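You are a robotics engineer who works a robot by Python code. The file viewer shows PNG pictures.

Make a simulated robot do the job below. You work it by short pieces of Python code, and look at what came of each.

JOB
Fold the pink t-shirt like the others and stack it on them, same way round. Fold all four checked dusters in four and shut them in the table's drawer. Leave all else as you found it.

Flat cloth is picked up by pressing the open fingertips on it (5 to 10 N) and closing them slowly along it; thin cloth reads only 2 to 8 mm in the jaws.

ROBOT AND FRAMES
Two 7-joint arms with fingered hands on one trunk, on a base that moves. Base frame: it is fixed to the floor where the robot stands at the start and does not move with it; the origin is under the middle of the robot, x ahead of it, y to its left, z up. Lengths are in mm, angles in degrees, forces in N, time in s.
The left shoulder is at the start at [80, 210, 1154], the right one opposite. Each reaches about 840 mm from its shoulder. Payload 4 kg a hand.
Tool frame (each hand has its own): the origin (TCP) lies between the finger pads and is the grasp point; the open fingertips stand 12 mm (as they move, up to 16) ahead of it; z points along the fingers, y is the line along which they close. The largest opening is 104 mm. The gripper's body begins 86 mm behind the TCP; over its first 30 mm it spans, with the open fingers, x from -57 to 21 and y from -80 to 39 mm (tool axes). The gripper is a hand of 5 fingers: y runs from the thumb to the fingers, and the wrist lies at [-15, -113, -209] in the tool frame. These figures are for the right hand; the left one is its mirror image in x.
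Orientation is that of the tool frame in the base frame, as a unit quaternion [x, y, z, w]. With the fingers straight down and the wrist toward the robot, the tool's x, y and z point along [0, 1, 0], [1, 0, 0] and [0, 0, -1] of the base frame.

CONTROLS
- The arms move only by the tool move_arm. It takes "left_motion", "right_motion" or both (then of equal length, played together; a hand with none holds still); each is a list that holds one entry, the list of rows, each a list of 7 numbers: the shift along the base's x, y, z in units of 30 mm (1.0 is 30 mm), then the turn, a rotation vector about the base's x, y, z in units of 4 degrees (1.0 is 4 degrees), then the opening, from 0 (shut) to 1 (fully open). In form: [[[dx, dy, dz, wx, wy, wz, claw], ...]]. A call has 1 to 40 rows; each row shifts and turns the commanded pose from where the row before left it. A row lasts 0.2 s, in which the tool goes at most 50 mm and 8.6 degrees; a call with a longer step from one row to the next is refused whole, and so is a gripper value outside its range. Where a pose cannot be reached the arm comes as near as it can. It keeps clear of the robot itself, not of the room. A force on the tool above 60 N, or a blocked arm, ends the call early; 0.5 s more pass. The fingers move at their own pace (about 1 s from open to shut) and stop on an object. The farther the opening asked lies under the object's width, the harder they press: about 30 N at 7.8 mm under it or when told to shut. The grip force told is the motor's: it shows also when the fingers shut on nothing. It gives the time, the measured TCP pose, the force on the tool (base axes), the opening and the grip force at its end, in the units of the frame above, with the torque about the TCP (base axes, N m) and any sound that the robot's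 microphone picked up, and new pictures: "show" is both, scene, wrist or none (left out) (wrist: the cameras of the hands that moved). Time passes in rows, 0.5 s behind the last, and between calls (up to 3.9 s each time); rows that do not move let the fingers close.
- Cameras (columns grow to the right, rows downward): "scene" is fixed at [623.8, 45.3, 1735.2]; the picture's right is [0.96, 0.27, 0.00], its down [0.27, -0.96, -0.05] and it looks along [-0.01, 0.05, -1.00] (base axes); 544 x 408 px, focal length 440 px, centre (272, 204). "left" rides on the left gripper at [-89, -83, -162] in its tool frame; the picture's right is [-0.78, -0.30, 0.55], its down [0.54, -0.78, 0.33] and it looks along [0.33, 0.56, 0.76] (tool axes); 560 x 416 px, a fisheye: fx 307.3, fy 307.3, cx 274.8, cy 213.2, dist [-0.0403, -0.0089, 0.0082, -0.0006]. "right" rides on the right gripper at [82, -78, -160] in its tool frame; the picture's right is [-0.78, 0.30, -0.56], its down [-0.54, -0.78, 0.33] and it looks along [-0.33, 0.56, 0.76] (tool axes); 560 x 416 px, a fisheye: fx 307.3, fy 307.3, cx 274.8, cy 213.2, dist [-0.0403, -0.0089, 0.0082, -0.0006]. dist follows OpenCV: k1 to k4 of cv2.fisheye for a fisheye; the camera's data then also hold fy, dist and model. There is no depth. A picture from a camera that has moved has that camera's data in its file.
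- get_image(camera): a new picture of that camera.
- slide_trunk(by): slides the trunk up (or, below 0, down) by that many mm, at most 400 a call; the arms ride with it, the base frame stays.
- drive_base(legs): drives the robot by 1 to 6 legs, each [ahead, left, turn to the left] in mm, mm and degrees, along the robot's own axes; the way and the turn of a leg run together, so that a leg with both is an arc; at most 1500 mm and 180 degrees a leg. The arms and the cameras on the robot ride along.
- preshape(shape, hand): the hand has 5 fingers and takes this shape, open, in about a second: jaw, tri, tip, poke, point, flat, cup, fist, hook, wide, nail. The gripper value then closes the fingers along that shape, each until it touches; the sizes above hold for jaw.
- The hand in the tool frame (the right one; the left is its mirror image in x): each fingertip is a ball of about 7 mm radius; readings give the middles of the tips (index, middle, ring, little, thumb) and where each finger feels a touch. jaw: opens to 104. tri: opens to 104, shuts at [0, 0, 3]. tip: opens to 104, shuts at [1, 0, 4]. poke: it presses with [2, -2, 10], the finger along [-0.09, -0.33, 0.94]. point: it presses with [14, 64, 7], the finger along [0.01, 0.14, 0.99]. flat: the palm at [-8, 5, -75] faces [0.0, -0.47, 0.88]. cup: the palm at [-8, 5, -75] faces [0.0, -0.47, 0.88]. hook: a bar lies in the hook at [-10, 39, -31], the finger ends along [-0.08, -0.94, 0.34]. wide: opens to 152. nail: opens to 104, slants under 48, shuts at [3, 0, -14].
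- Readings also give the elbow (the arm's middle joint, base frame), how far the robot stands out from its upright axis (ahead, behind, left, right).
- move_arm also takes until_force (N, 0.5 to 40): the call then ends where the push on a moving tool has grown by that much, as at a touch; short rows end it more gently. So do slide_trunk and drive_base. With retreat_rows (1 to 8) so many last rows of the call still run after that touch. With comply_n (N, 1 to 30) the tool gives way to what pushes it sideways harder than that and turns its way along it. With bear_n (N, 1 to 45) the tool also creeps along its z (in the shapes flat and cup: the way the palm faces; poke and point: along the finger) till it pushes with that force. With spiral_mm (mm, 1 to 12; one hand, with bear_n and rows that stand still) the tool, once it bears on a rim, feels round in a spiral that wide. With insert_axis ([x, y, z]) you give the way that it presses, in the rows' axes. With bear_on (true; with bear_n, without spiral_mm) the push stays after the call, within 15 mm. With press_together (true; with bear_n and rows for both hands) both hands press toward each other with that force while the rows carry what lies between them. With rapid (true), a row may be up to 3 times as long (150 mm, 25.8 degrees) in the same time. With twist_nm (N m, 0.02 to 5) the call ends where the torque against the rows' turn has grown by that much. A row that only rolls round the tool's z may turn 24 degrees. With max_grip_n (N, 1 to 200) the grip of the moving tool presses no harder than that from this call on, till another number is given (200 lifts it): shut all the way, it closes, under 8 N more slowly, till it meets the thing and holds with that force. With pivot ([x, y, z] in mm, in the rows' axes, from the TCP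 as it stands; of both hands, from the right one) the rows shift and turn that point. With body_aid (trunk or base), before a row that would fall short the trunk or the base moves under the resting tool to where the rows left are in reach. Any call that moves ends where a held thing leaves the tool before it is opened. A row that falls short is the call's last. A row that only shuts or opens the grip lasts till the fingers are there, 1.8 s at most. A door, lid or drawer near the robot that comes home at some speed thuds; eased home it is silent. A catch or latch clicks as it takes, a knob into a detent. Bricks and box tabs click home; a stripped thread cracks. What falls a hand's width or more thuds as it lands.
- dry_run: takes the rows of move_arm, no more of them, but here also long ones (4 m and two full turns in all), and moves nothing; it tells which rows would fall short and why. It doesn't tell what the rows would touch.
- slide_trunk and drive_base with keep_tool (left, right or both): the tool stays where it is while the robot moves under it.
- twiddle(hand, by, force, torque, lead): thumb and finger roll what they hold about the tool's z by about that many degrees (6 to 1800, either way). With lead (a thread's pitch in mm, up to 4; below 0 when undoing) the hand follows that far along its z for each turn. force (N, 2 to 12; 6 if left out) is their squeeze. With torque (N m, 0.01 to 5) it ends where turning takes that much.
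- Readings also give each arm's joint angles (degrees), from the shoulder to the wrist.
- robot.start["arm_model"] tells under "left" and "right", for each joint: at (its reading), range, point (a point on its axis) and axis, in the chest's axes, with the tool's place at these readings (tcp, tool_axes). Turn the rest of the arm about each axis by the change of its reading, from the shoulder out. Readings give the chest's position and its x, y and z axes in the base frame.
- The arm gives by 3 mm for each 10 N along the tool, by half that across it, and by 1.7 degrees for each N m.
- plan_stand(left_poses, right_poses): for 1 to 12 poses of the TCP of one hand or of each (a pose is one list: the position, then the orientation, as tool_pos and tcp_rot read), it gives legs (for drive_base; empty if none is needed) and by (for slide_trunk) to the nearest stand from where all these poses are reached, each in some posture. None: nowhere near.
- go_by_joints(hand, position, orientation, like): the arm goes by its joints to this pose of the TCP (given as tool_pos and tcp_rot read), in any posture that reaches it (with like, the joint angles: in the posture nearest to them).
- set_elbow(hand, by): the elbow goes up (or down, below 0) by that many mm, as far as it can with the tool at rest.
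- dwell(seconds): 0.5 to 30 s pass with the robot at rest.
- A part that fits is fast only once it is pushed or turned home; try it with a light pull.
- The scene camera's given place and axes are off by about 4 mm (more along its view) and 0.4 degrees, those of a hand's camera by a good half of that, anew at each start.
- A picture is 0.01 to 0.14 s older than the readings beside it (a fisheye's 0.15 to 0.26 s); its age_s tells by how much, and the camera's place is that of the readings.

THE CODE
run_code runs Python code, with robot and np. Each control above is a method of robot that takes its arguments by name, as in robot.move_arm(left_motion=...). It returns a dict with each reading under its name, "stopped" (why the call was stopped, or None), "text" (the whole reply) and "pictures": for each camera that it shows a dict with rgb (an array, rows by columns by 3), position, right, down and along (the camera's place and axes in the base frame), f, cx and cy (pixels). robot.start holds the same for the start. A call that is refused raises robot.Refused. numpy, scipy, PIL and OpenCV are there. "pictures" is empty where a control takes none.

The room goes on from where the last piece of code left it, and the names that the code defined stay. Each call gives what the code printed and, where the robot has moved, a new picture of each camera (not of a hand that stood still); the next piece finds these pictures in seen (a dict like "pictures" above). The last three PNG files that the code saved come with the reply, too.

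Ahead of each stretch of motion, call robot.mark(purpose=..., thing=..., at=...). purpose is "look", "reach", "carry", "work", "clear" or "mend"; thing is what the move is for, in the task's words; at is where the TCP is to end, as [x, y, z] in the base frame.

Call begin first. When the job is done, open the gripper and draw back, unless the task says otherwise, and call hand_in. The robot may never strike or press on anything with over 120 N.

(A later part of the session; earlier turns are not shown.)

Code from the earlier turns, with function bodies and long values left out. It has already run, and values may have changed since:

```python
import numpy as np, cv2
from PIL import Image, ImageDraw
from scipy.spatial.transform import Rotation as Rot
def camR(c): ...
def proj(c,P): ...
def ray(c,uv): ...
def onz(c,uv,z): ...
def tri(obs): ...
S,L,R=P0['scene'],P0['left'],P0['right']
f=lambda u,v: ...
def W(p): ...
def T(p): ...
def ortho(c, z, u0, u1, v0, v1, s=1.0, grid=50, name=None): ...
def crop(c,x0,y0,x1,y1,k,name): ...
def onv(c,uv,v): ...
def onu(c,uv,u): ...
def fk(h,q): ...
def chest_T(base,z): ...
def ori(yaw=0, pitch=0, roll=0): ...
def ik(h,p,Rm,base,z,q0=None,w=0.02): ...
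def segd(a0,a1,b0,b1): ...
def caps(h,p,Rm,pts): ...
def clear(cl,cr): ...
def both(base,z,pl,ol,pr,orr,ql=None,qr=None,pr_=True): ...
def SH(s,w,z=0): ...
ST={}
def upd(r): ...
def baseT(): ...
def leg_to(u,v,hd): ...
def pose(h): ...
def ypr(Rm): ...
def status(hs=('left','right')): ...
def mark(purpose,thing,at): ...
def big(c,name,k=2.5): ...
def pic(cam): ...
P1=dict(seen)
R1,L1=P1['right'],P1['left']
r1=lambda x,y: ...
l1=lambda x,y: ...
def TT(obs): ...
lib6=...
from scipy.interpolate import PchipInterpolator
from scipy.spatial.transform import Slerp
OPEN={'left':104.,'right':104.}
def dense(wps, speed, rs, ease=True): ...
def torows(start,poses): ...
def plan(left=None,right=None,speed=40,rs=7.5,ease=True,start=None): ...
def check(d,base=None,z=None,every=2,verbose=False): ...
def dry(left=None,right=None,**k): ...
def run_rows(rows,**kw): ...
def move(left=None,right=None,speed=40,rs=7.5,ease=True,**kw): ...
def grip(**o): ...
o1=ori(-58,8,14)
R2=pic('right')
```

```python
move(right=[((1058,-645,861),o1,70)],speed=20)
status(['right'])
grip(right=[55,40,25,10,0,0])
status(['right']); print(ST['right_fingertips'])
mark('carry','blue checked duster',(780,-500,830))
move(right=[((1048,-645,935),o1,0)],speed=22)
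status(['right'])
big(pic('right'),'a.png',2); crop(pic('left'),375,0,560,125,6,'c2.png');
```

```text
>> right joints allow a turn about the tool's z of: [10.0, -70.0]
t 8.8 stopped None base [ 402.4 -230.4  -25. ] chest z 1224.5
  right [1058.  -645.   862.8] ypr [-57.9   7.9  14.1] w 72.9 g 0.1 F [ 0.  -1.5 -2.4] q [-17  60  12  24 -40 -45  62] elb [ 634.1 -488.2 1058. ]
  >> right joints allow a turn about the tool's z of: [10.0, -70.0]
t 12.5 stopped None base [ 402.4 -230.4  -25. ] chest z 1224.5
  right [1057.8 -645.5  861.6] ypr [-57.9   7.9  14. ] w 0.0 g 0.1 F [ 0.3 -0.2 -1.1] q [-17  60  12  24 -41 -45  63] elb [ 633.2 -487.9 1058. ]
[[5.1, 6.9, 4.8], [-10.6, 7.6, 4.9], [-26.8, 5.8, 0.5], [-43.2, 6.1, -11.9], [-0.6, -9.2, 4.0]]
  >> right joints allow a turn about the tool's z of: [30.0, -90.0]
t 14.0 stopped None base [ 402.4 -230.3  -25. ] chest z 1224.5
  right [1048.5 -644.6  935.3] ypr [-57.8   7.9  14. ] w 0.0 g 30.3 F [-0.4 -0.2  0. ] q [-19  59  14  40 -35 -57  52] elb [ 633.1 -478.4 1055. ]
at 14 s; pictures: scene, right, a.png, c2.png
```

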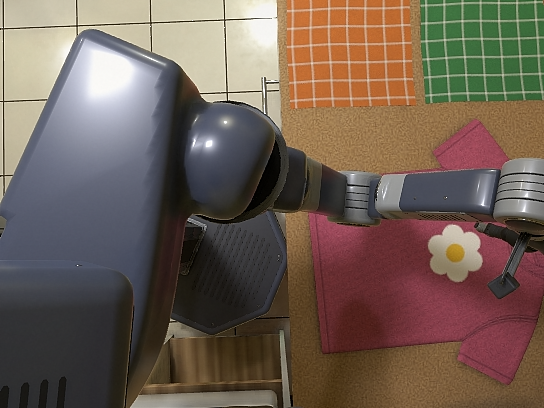

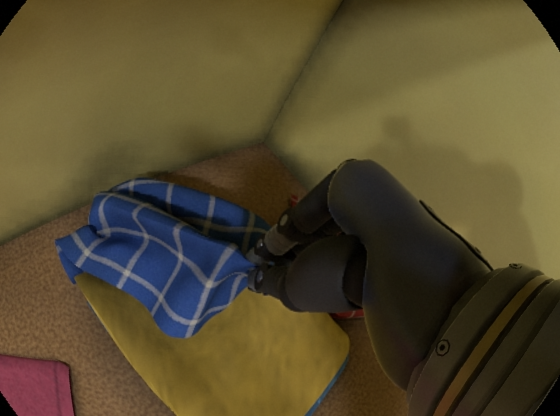

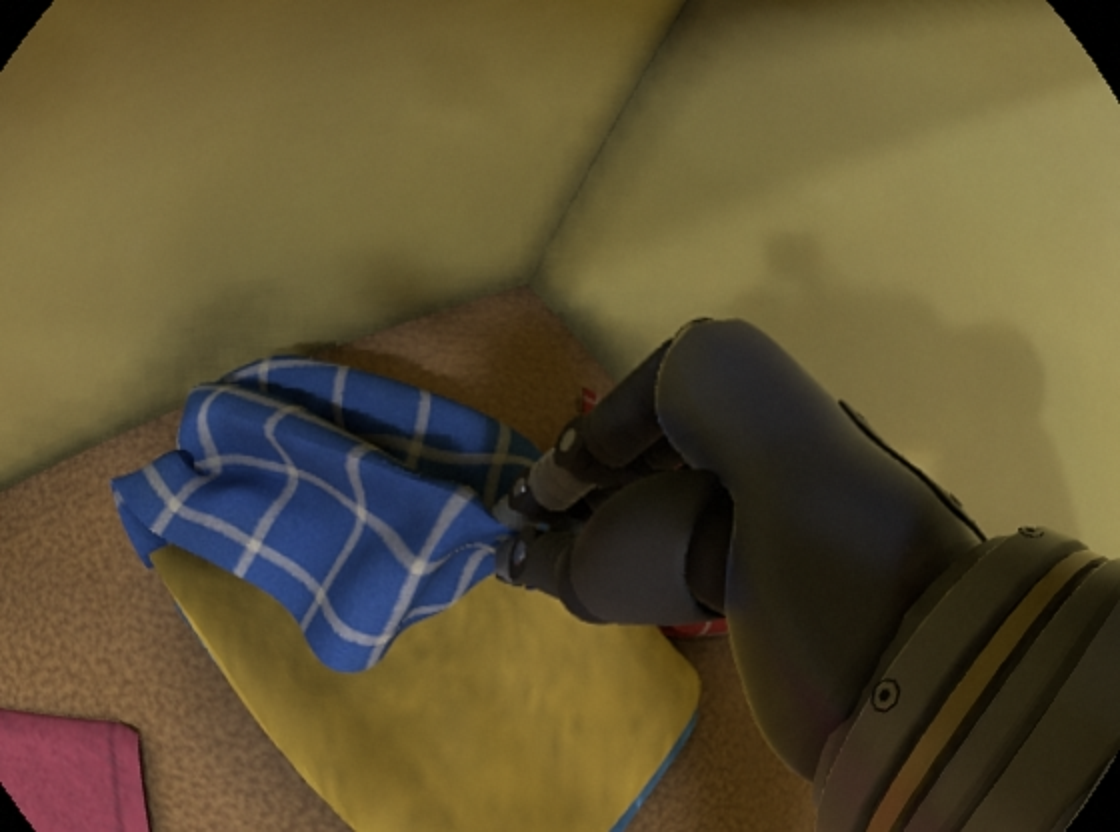

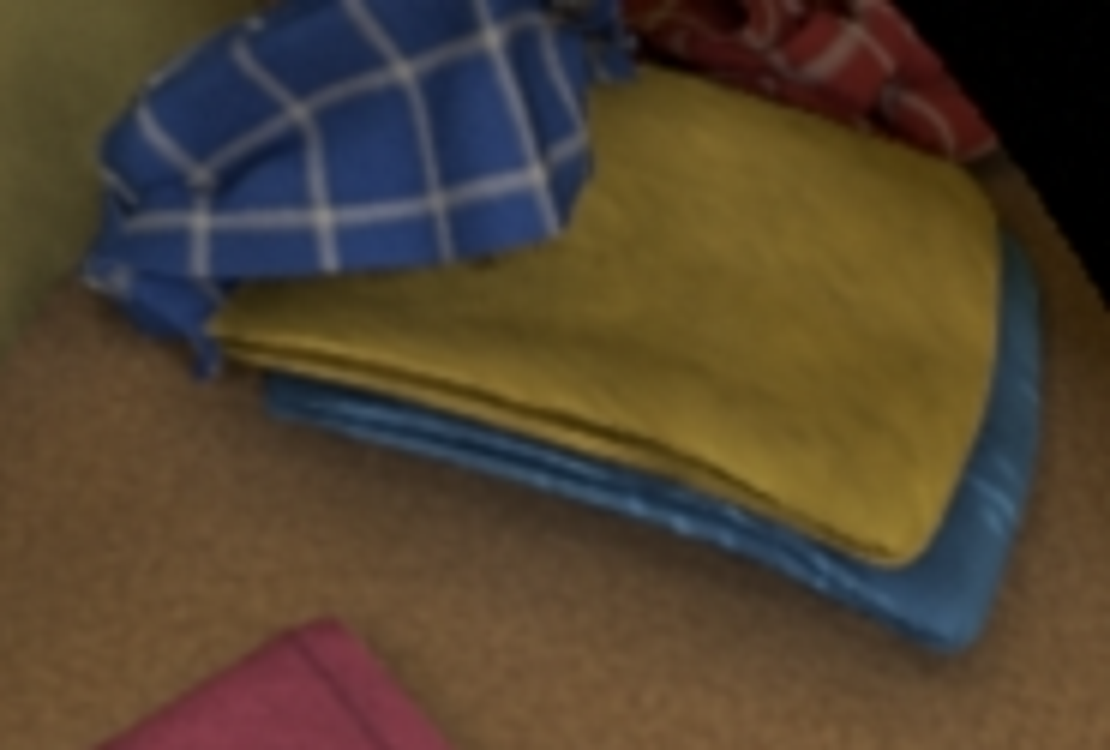

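```python
def gam(c,x0,y0,x1,y1,k,name,g=0.6):
    a=(255*(c['rgb'][y0:y1,x0:x1]/255.)**g).astype(np.uint8); im=Image.fromarray(a); im.resize((int(im.width*k),int(im.height*k)),Image.BICUBIC).save(name)
gam(R,420,0,560,110,6,'c1.png'); gam(R1,380,0,560,110,5,'c2.png'); gam(L1,0,0,300,200,3.5,'c3.png')
for v in (-880,-800,-700): print(onv(R,(543,42),v),onv(R,(510,0),v),onv(R,(525,0),v))
print(onu(R,(482,0),1237), onv(R,(482,2),-880))
```

```text
[ 949.2 -880.  1339.1] [1158.2 -880.  1358.6] [1122.2 -880.  1399.3]
[ 875.2 -800.  1314.5] [1057.7 -800.  1331.5] [1026.3 -800.  1367.2]
[ 782.6 -700.  1283.8] [ 932.1 -700.  1297.8] [ 906.4 -700.  1326.9]
[1237.  -882.7 1281.3] [1224.5 -880.  1274.9]
at 14 s; pictures: c1.png, c2.png, c3.png
```

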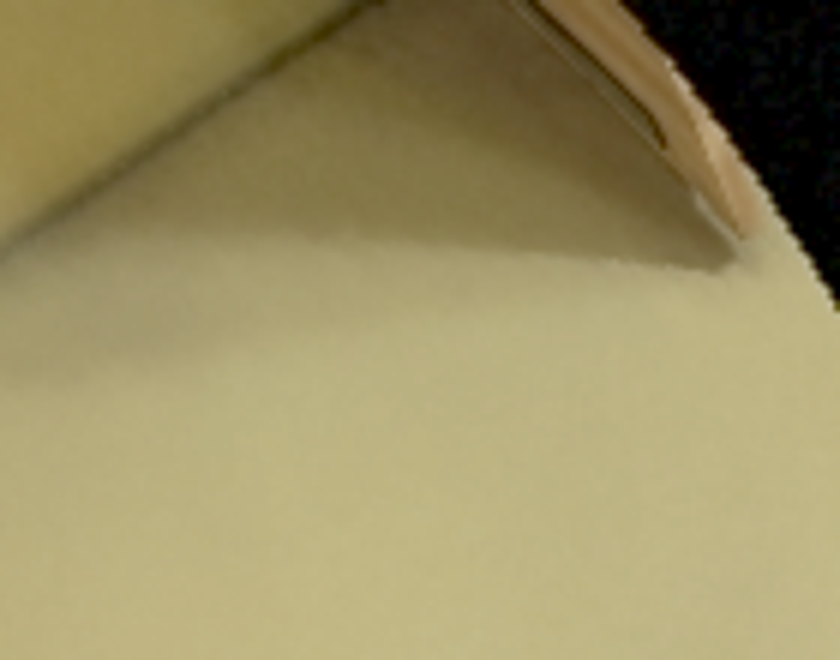

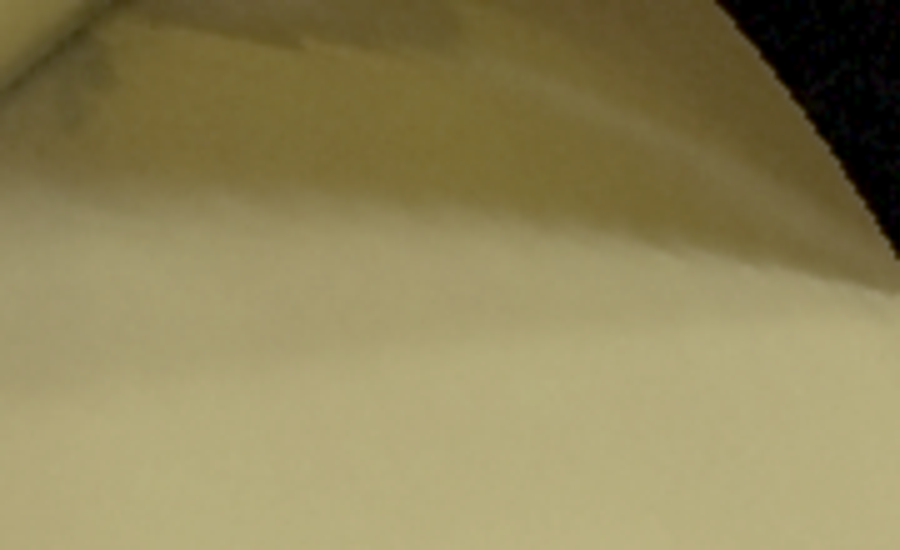

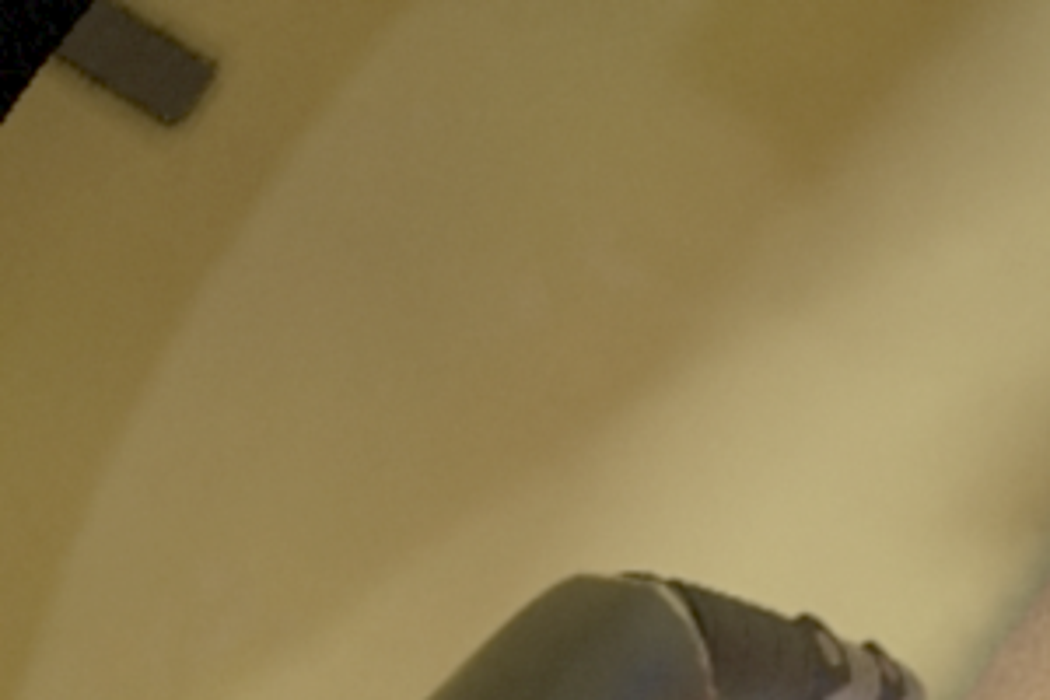

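```python
wp=[((1030,-640,1040),ori(-40,22,8)),((950,-610,1125),ori(-25,30,0)),((785,-520,1135),ori(-12,30,0))]
rows,d=plan(right=wp,speed=35); check(d)
run_rows(rows); status(['right'])
big(pic('right'),'a.png',2); big(pic('left'),'b.png',2)
```

```text
rows 13 clear (204, ('cam', 'cam'), 6) {'right': {'err': 0, 'elbz': 964, 'umax': 1070, 'vmin': -706, 'wristtop': 1319, 'q': [-19, 34, 5, 132, -3, -99, -2]}}
  >> right joints allow a turn about the tool's z of: [170.0, -220.0]
t 17.3 stopped None base [ 402.4 -230.3  -25. ] chest z 1224.3
  right [ 783.9 -520.  1134.4] ypr [-12.4  30.3   0.1] w 0.0 g 30.2 F [-1.4 -2.  -0.6] q [-22  33   8 134  -4 -99  -4] elb [ 533.9 -460.2  963. ]
at 18 s; pictures: scene, right, a.png, b.png
```

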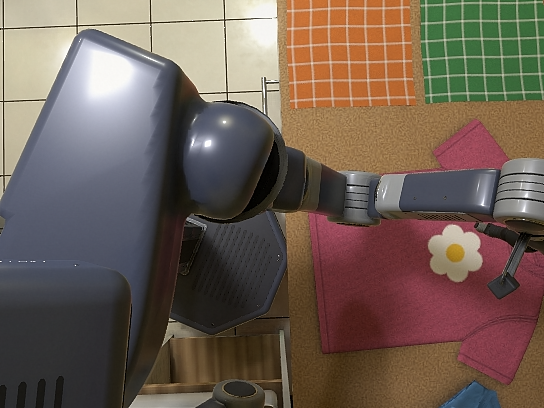

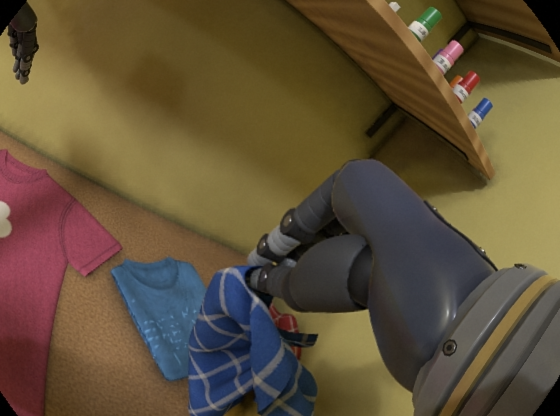

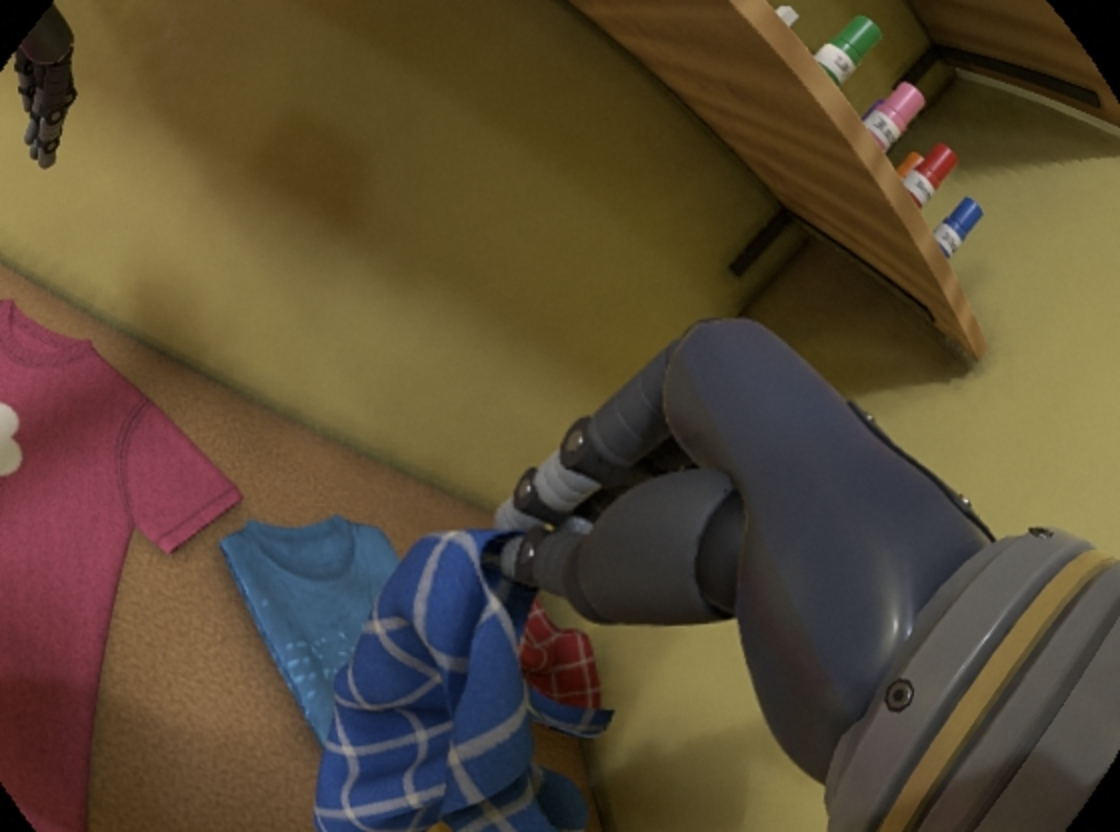

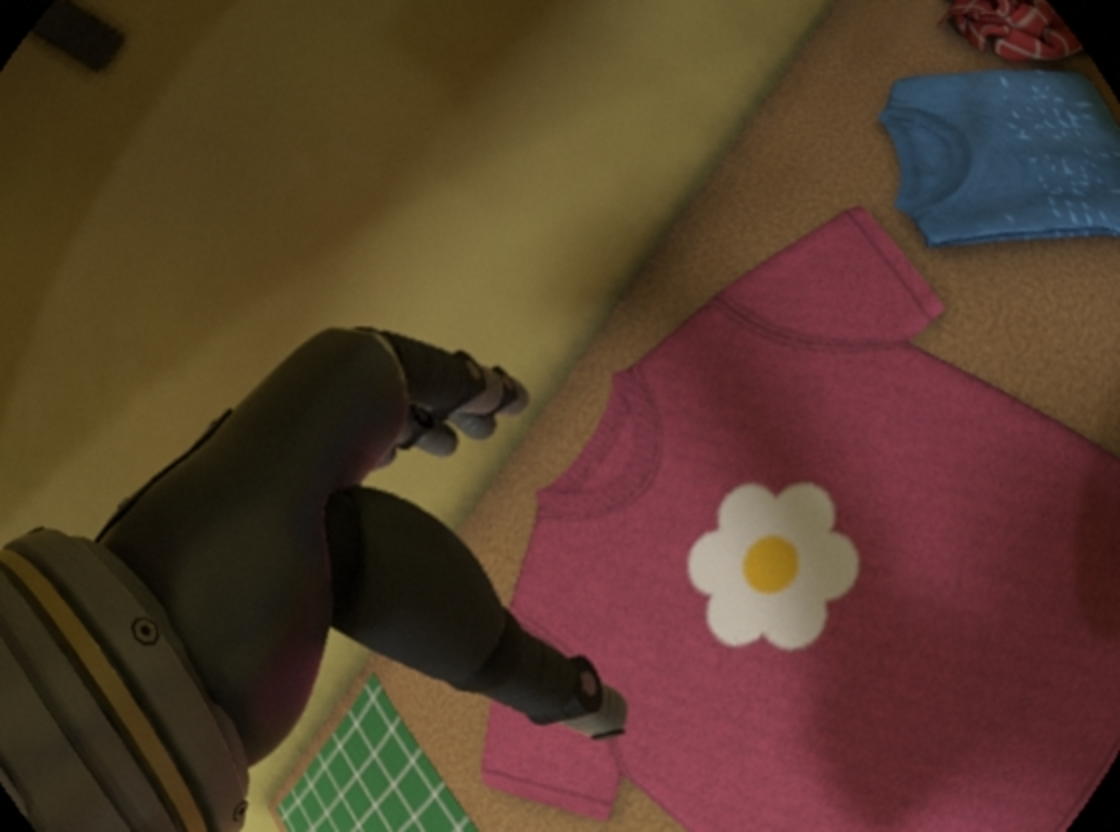

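```python
R3=pic('right'); L3=pic('left'); S3=pic('scene')
crop(R3,90,230,340,416,5,'c1.png'); crop(L3,400,0,560,150,7,'c2.png'); crop(S3,280,290,544,408,5,'c3.png');
r=upd(robot.dwell(seconds=0.5)); print(r['text'])
```

```text
t: 18.8
left_tool_pos: [1000.7, 130.0, 1043.8]
left_tcp_rot: [0.75, 0.662, -0.004, -0.001]
left_ft_force: [0.4, -0.4, 0.5]
left_mean force: [0.21, -0.46, 0.46]
left_wrist_torque: [0.2, 0.09, -0.02]
left_width: 103.7
left_grip_force: 0.1
left_shape: jaw
left_fingertips: [[-5.9, 58.2, 3.3], [11.2, 59.0, 3.6], [27.7, 59.5, -0.3], [43.7, 56.7, -19.2], [0.3, -59.0, 1.6]]
left_joint angles: [17.1, 43.0, 0.2, 104.4, 11.0, -111.6, -9.7]
left_elbow: [746.0, 134.0, 991.0]
right_tool_pos: [906.0, -255.7, 1134.9]
right_tcp_rot: [0.65, 0.714, 0.194, 0.174]
right_ft_force: [-0.8, -1.6, -0.7]
right_mean force: [-0.82, -1.53, -0.77]
right_wrist_torque: [0.27, 0.01, 0.03]
right_width: 0.0
right_grip_force: 30.0
right_shape: jaw
right_fingertips: [[6.9, 4.8, 5.0], [-12.1, 3.8, 4.2], [-27.2, -0.7, 0.6], [-43.4, 0.3, -11.3], [-1.0, -5.1, 3.8]]
right_joint angles: [-21.8, 33.6, 7.9, 133.4, -4.1, -99.2, -3.4]
right_elbow: [650.0, -275.0, 963.0]
trunk travel left (down, up): [-600.0, 240.0]
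robot x, y, heading: [453.6, -96.3, -7.2]
stands out: [590.0, 270.0, 360.0, 290.0]
chest position: [456.1, -97.1, 1224.2]
chest axes: [[0.9922, -0.1249, -0.0024], [0.1249, 0.9922, -0.0005], [0.0025, 0.0002, 1.0]]
at 19 s; pictures: scene, c1.png, c2.png, c3.png
```

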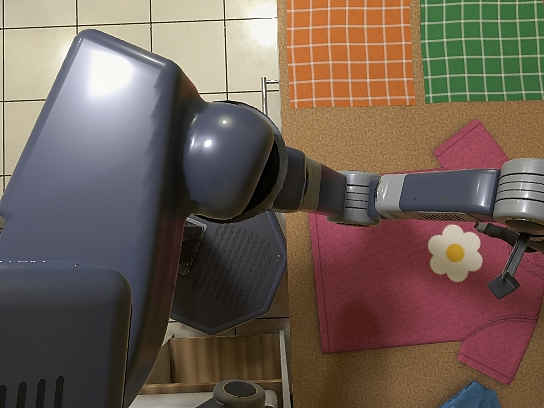

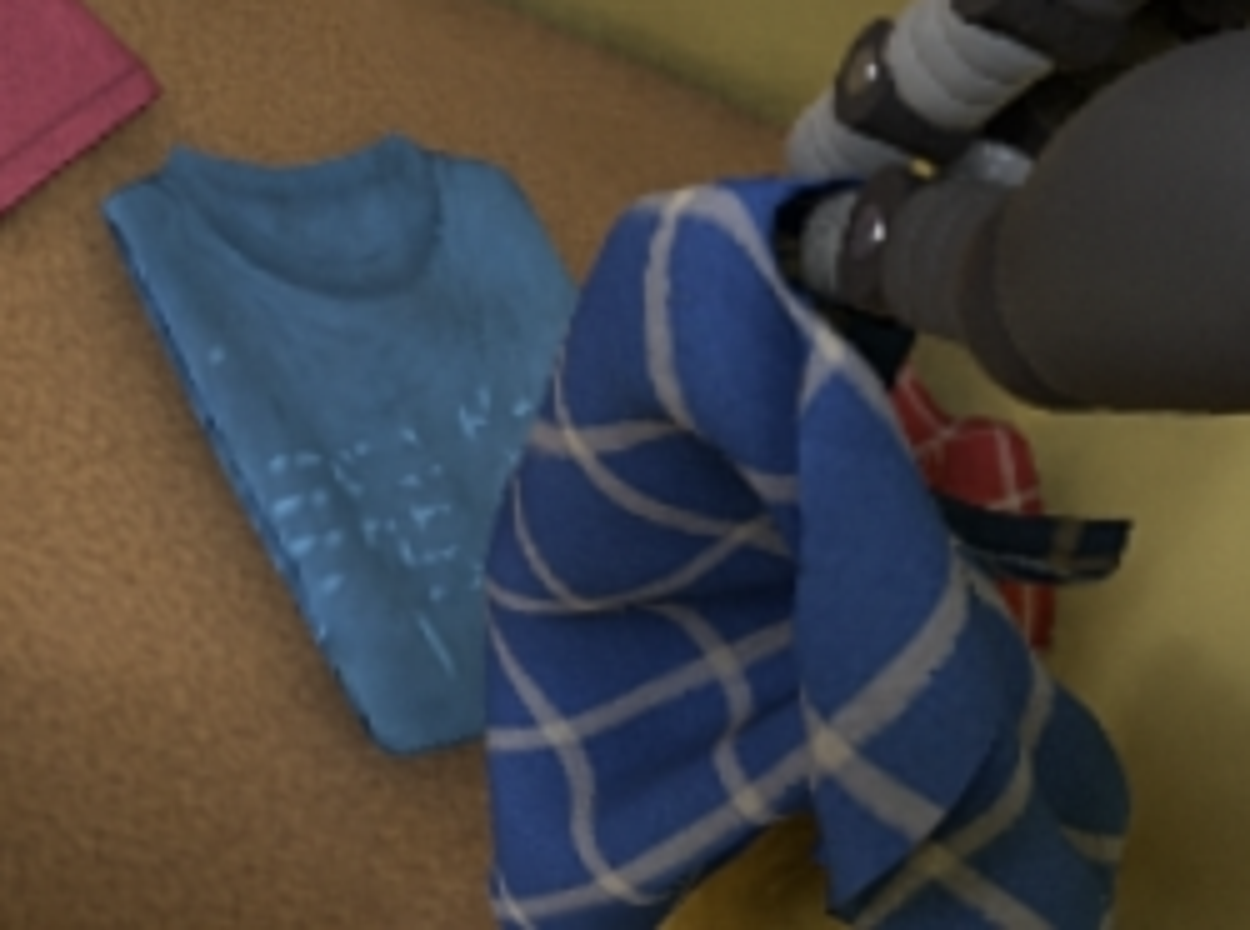

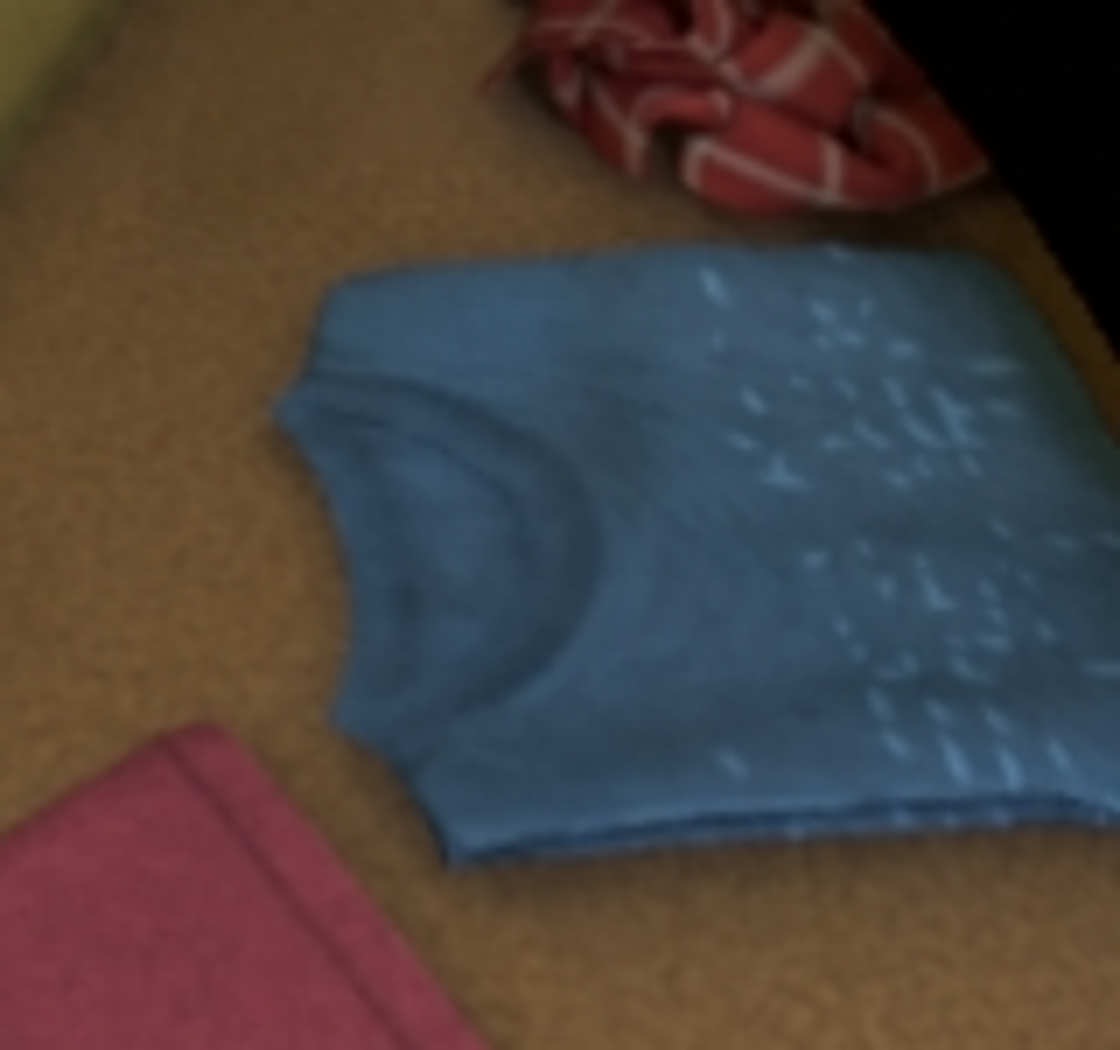

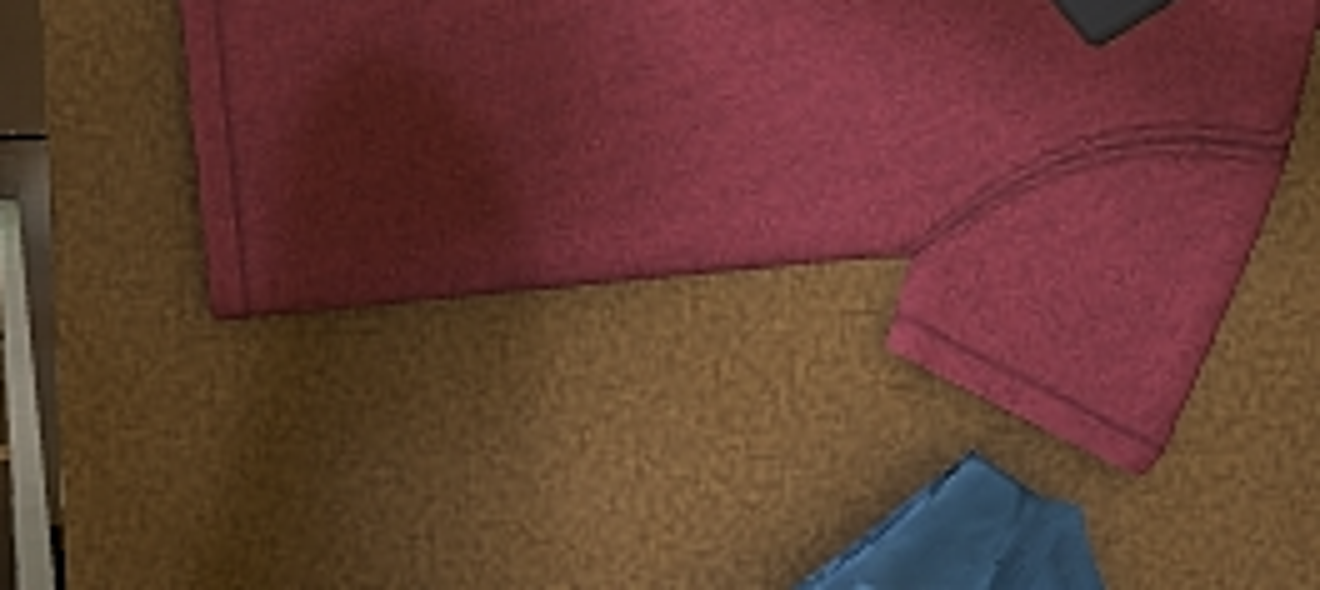

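```python
wp=[((985,-270,1010),ori(-88,8,0),70)]
rows,d=plan(left=wp,speed=35); check(d)
mark('look','yellow t-shirt',(985,-270,1010))
run_rows(rows); status()
L4=pic('left'); big(L4,'b.png',2.5)
```

```text
rows 10 clear (247, ('cam', 'cam'), 0) {'left': {'err': 0, 'elbz': 990, 'umax': 1053, 'vmin': -316, 'wristtop': 1311, 'q': [17, 47, 2, 79, 47, -110, -58]}}
  >> left joints allow a turn about the tool's z of: [120.0, -250.0]
t 21.6 stopped None base [ 402.4 -230.4  -25. ] chest z 1224.2
  left [ 984.2 -269.7 1009.9] ypr [-88.    7.9   0. ] w 72.7 g 0.0 F [-0.9 -1.   0.2] q [  18   47    1   81   47 -110  -57] elb [ 766.8 -101.2 1005. ]
  right [ 784.5 -520.4 1134.8] ypr [-12.5  30.2   0.2] w 0.0 g 29.3 F [-1.6 -1.2 -0.6] q [-22  34   8 134  -4 -99  -3] elb [ 534.8 -460.5  963. ]
at 22 s; pictures: scene, left, b.png
```

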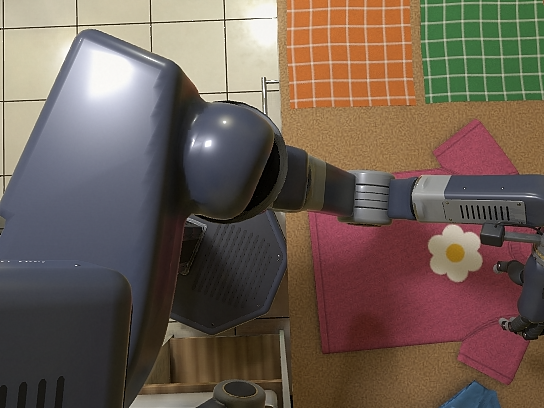

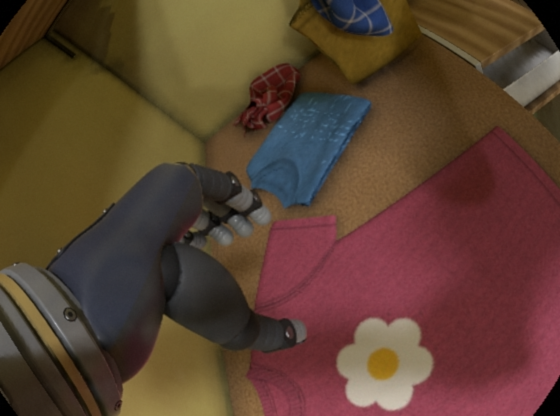

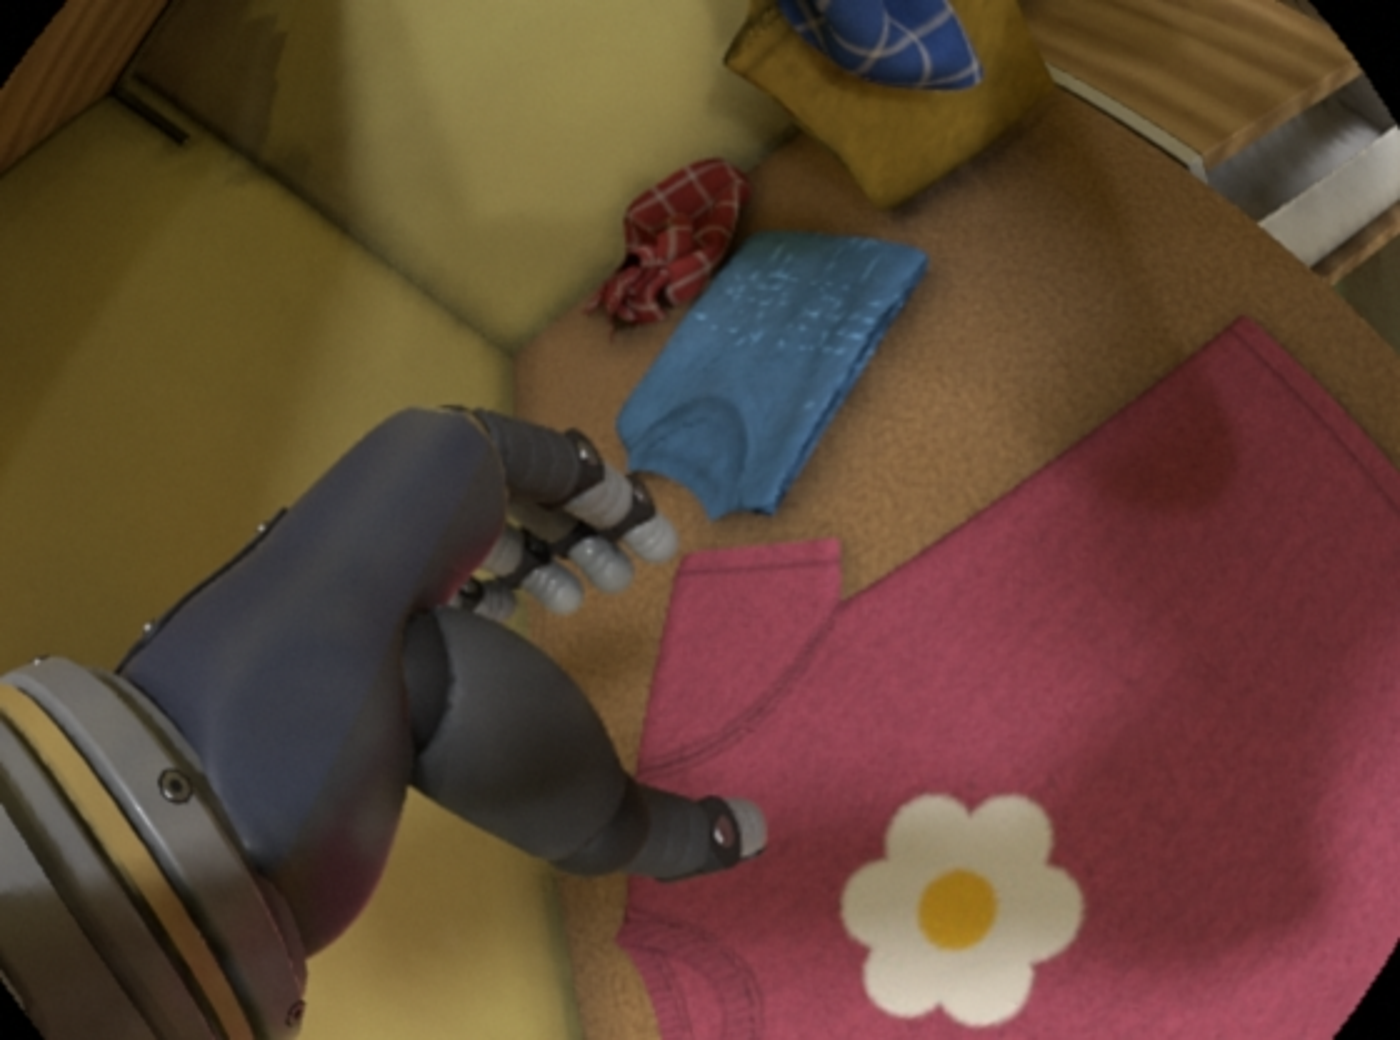

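```python
for uv in [(925,258),(772,512),(620,425),(755,237),(712,518),(633,470)]:
    print(T(onz(L4,f(*uv),815)))
wp=[((1000,-290,1000),ori(-112,28,0),70)]
rows,d=plan(left=wp,speed=35); check(d)
mark('look','yellow t-shirt',(1000,-290,1000))
run_rows(rows); status()
L5=pic('left'); big(L5,'b.png',2.5)
```

```text
[ 837.9 -586.7  815. ]
[1009.1 -467.1  815. ]
[1102.9 -629.6  815. ]
[ 935.4 -737.8  815. ]
[1048.9 -490.1  815. ]
[1099.6 -574.8  815. ]
rows 6 clear (247, ('up', 'cam'), 5) {'left': {'err': 0, 'elbz': 1009, 'umax': 1140, 'vmin': -323, 'wristtop': 1255, 'q': [19, 57, 6, 46, 63, -113, -86]}}
  >> left joints allow a turn about the tool's z of: [30.0, -150.0]
t 23.3 stopped None base [ 402.4 -230.4  -25. ] chest z 1224.6
  left [ 999.5 -290.7 1000.8] ypr [-112.1   28.4    0. ] w 72.7 g 0.0 F [ 0.2 -2.3  0.5] q [  22   56   -2   48   70 -111  -84] elb [ 799.5  -87.6 1040. ]
  right [ 784.4 -520.2 1134.9] ypr [-12.5  30.2   0.2] w 0.0 g 29.6 F [-2.5 -2.  -0.6] q [-22  34   8 134  -4 -99  -3] elb [ 533.9 -460.2  963. ]
at 23 s; pictures: scene, left, b.png
```

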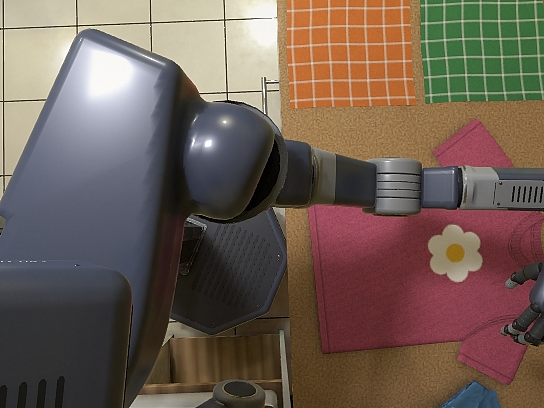

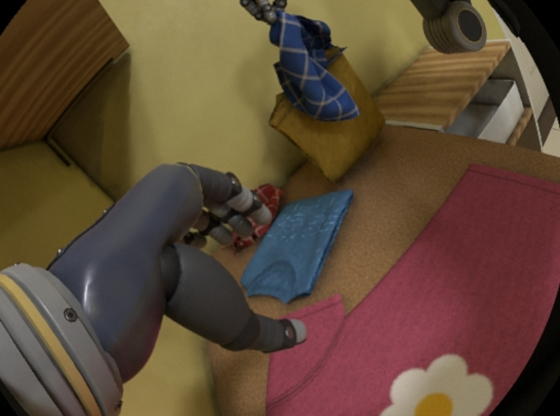

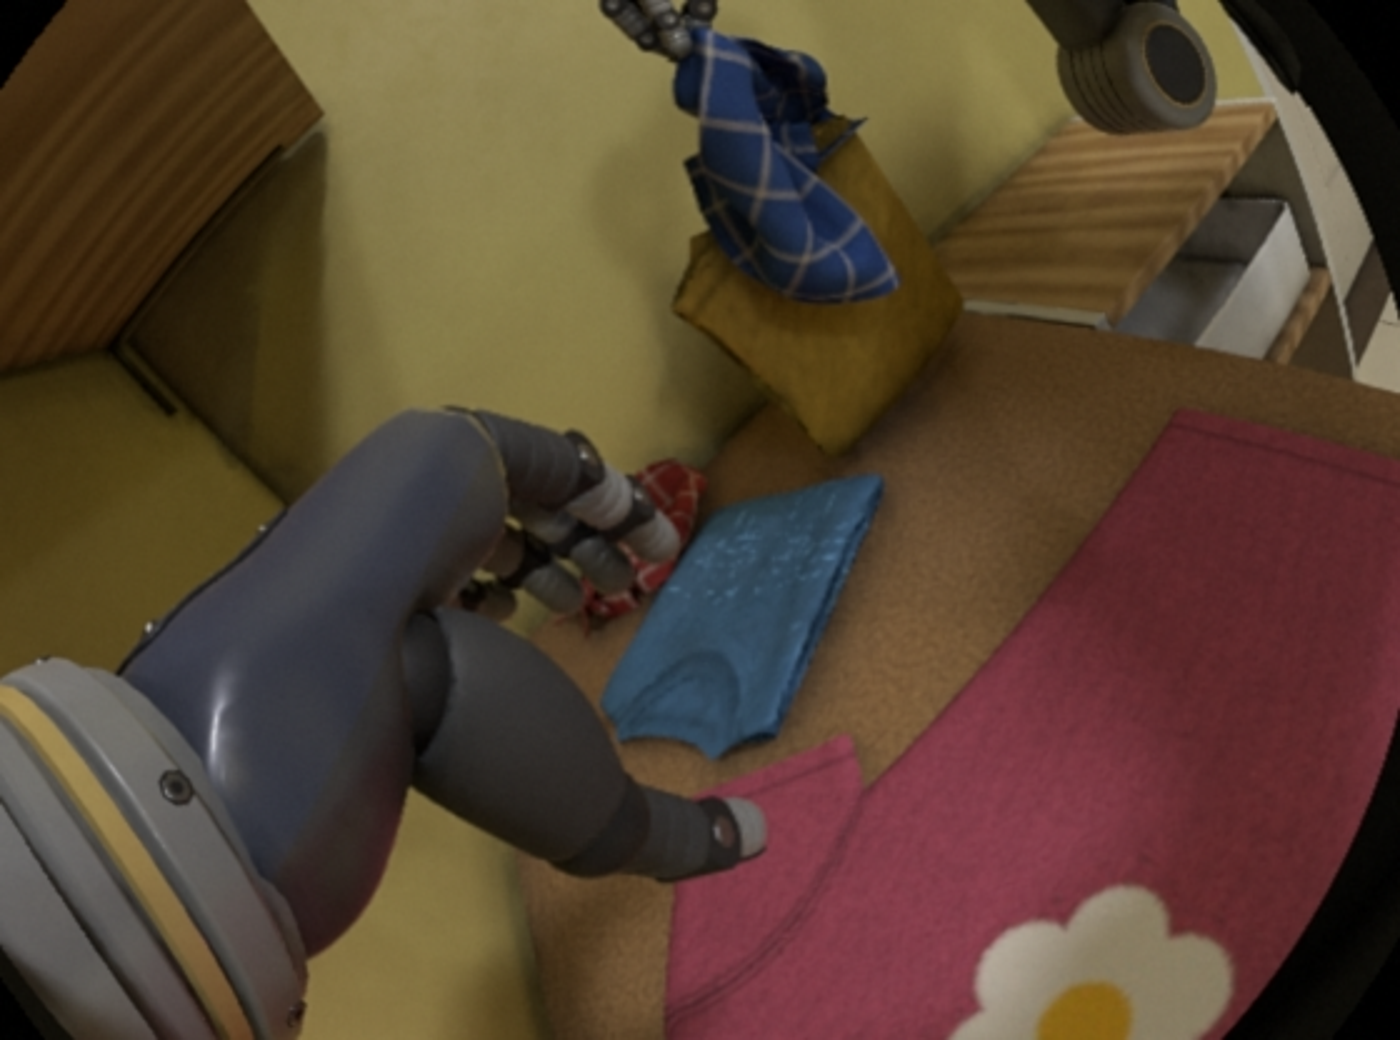

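```python
gam(L5,240,0,420,200,5.5,'c1.png',0.7); gam(L4,280,0,440,100,7,'c2.png',0.7)
print('fold corner A',TT([(L4,f(885,205)),(L5,f(835,453))]))
print('fold corner B',TT([(L4,f(1056,92)),(L5,f(962,305))]))
print('shoulder',TT([(L4,f(726,62)),(L5,f(674,310))]))
print('blue tip',TT([(L4,f(981,83)),(L5,f(897,289))]))
print('A on table',T(onz(L4,f(885,205),805)),T(onz(L5,f(835,453),805)))
print('B on table',T(onz(L4,f(1056,92),805)),T(onz(L5,f(962,305),805)))
print('wall shelf corner',TT([(R3,(490,185)),(L5,f(327,125))]), onv(L5,f(327,125),-880))
```

```text
fold corner A (array([ 834.6, -653.5,  824.5]), [array([0.1, 0. ]), array([-0.1, -0. ])])
fold corner B (array([ 680.1, -618. ,  855.4]), [array([-0.9, -0.2]), array([ 0.8, -0. ])])
shoulder (array([ 869.7, -610.5, 1004.7]), [array([-0.4, -0.1]), array([0.4, 0. ])])
blue tip (array([ 753.8, -556.7,  928.2]), [array([-0.4, -0.1]), array([ 0.4, -0. ])])
A on table [ 831.3 -682.2  805. ] [ 824.8 -690.8  805. ]
B on table [ 643.8 -691.   805. ] [ 620.5 -722.9  805. ]
wall shelf corner (array([ 941.1, -878.1, 1339.1]), [array([ 0.4, -0.8]), array([0.4, 0.4])]) [ 941.2 -880.  1341.4]
at 23 s; pictures: c1.png, c2.png
```

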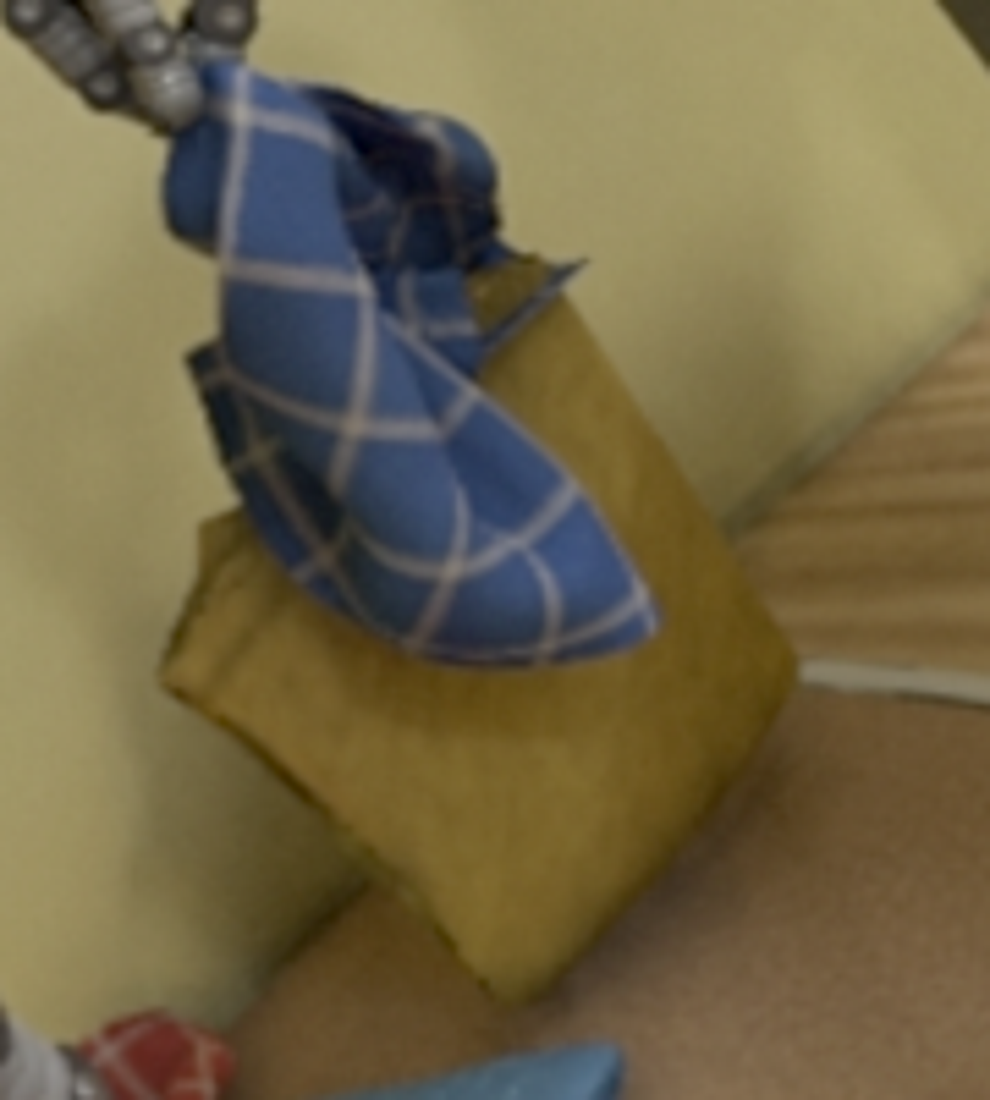

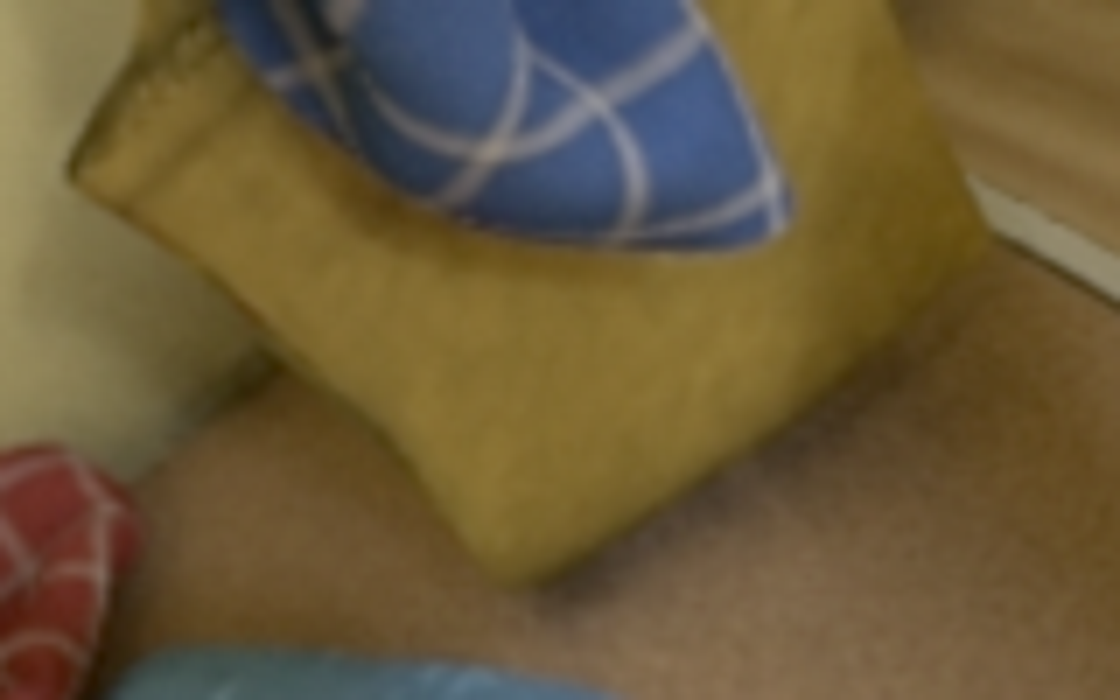

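```python
def enh(im,name,sig=25,gain=3):
    a=np.array(im).astype(np.float32); b=cv2.GaussianBlur(a,(0,0),sig); a2=cv2.GaussianBlur(a,(0,0),1.5)
    Image.fromarray(np.clip(b*1.2+(a2-b)*gain,0,255).astype(np.uint8)).save(name)
enh(ortho(R2,838,900,1220,-780,-500,3.2,grid=0),'c1.png',20,3)
enh(ortho(L1,838,900,1220,-780,-500,3.2,grid=0),'c2.png',20,3)
ortho(L4,820,800,1150,-780,-430,3,name='c3.png');
for uv in [(197,692),(285,632),(240,662)]: print(T(onz(R2,f(*uv),838)))
```

```text
[1123.8 -539.7  838. ]
[1129.1 -578.   838. ]
[1126.5 -558.5  838. ]
at 23 s; pictures: c1.png, c2.png, c3.png
```

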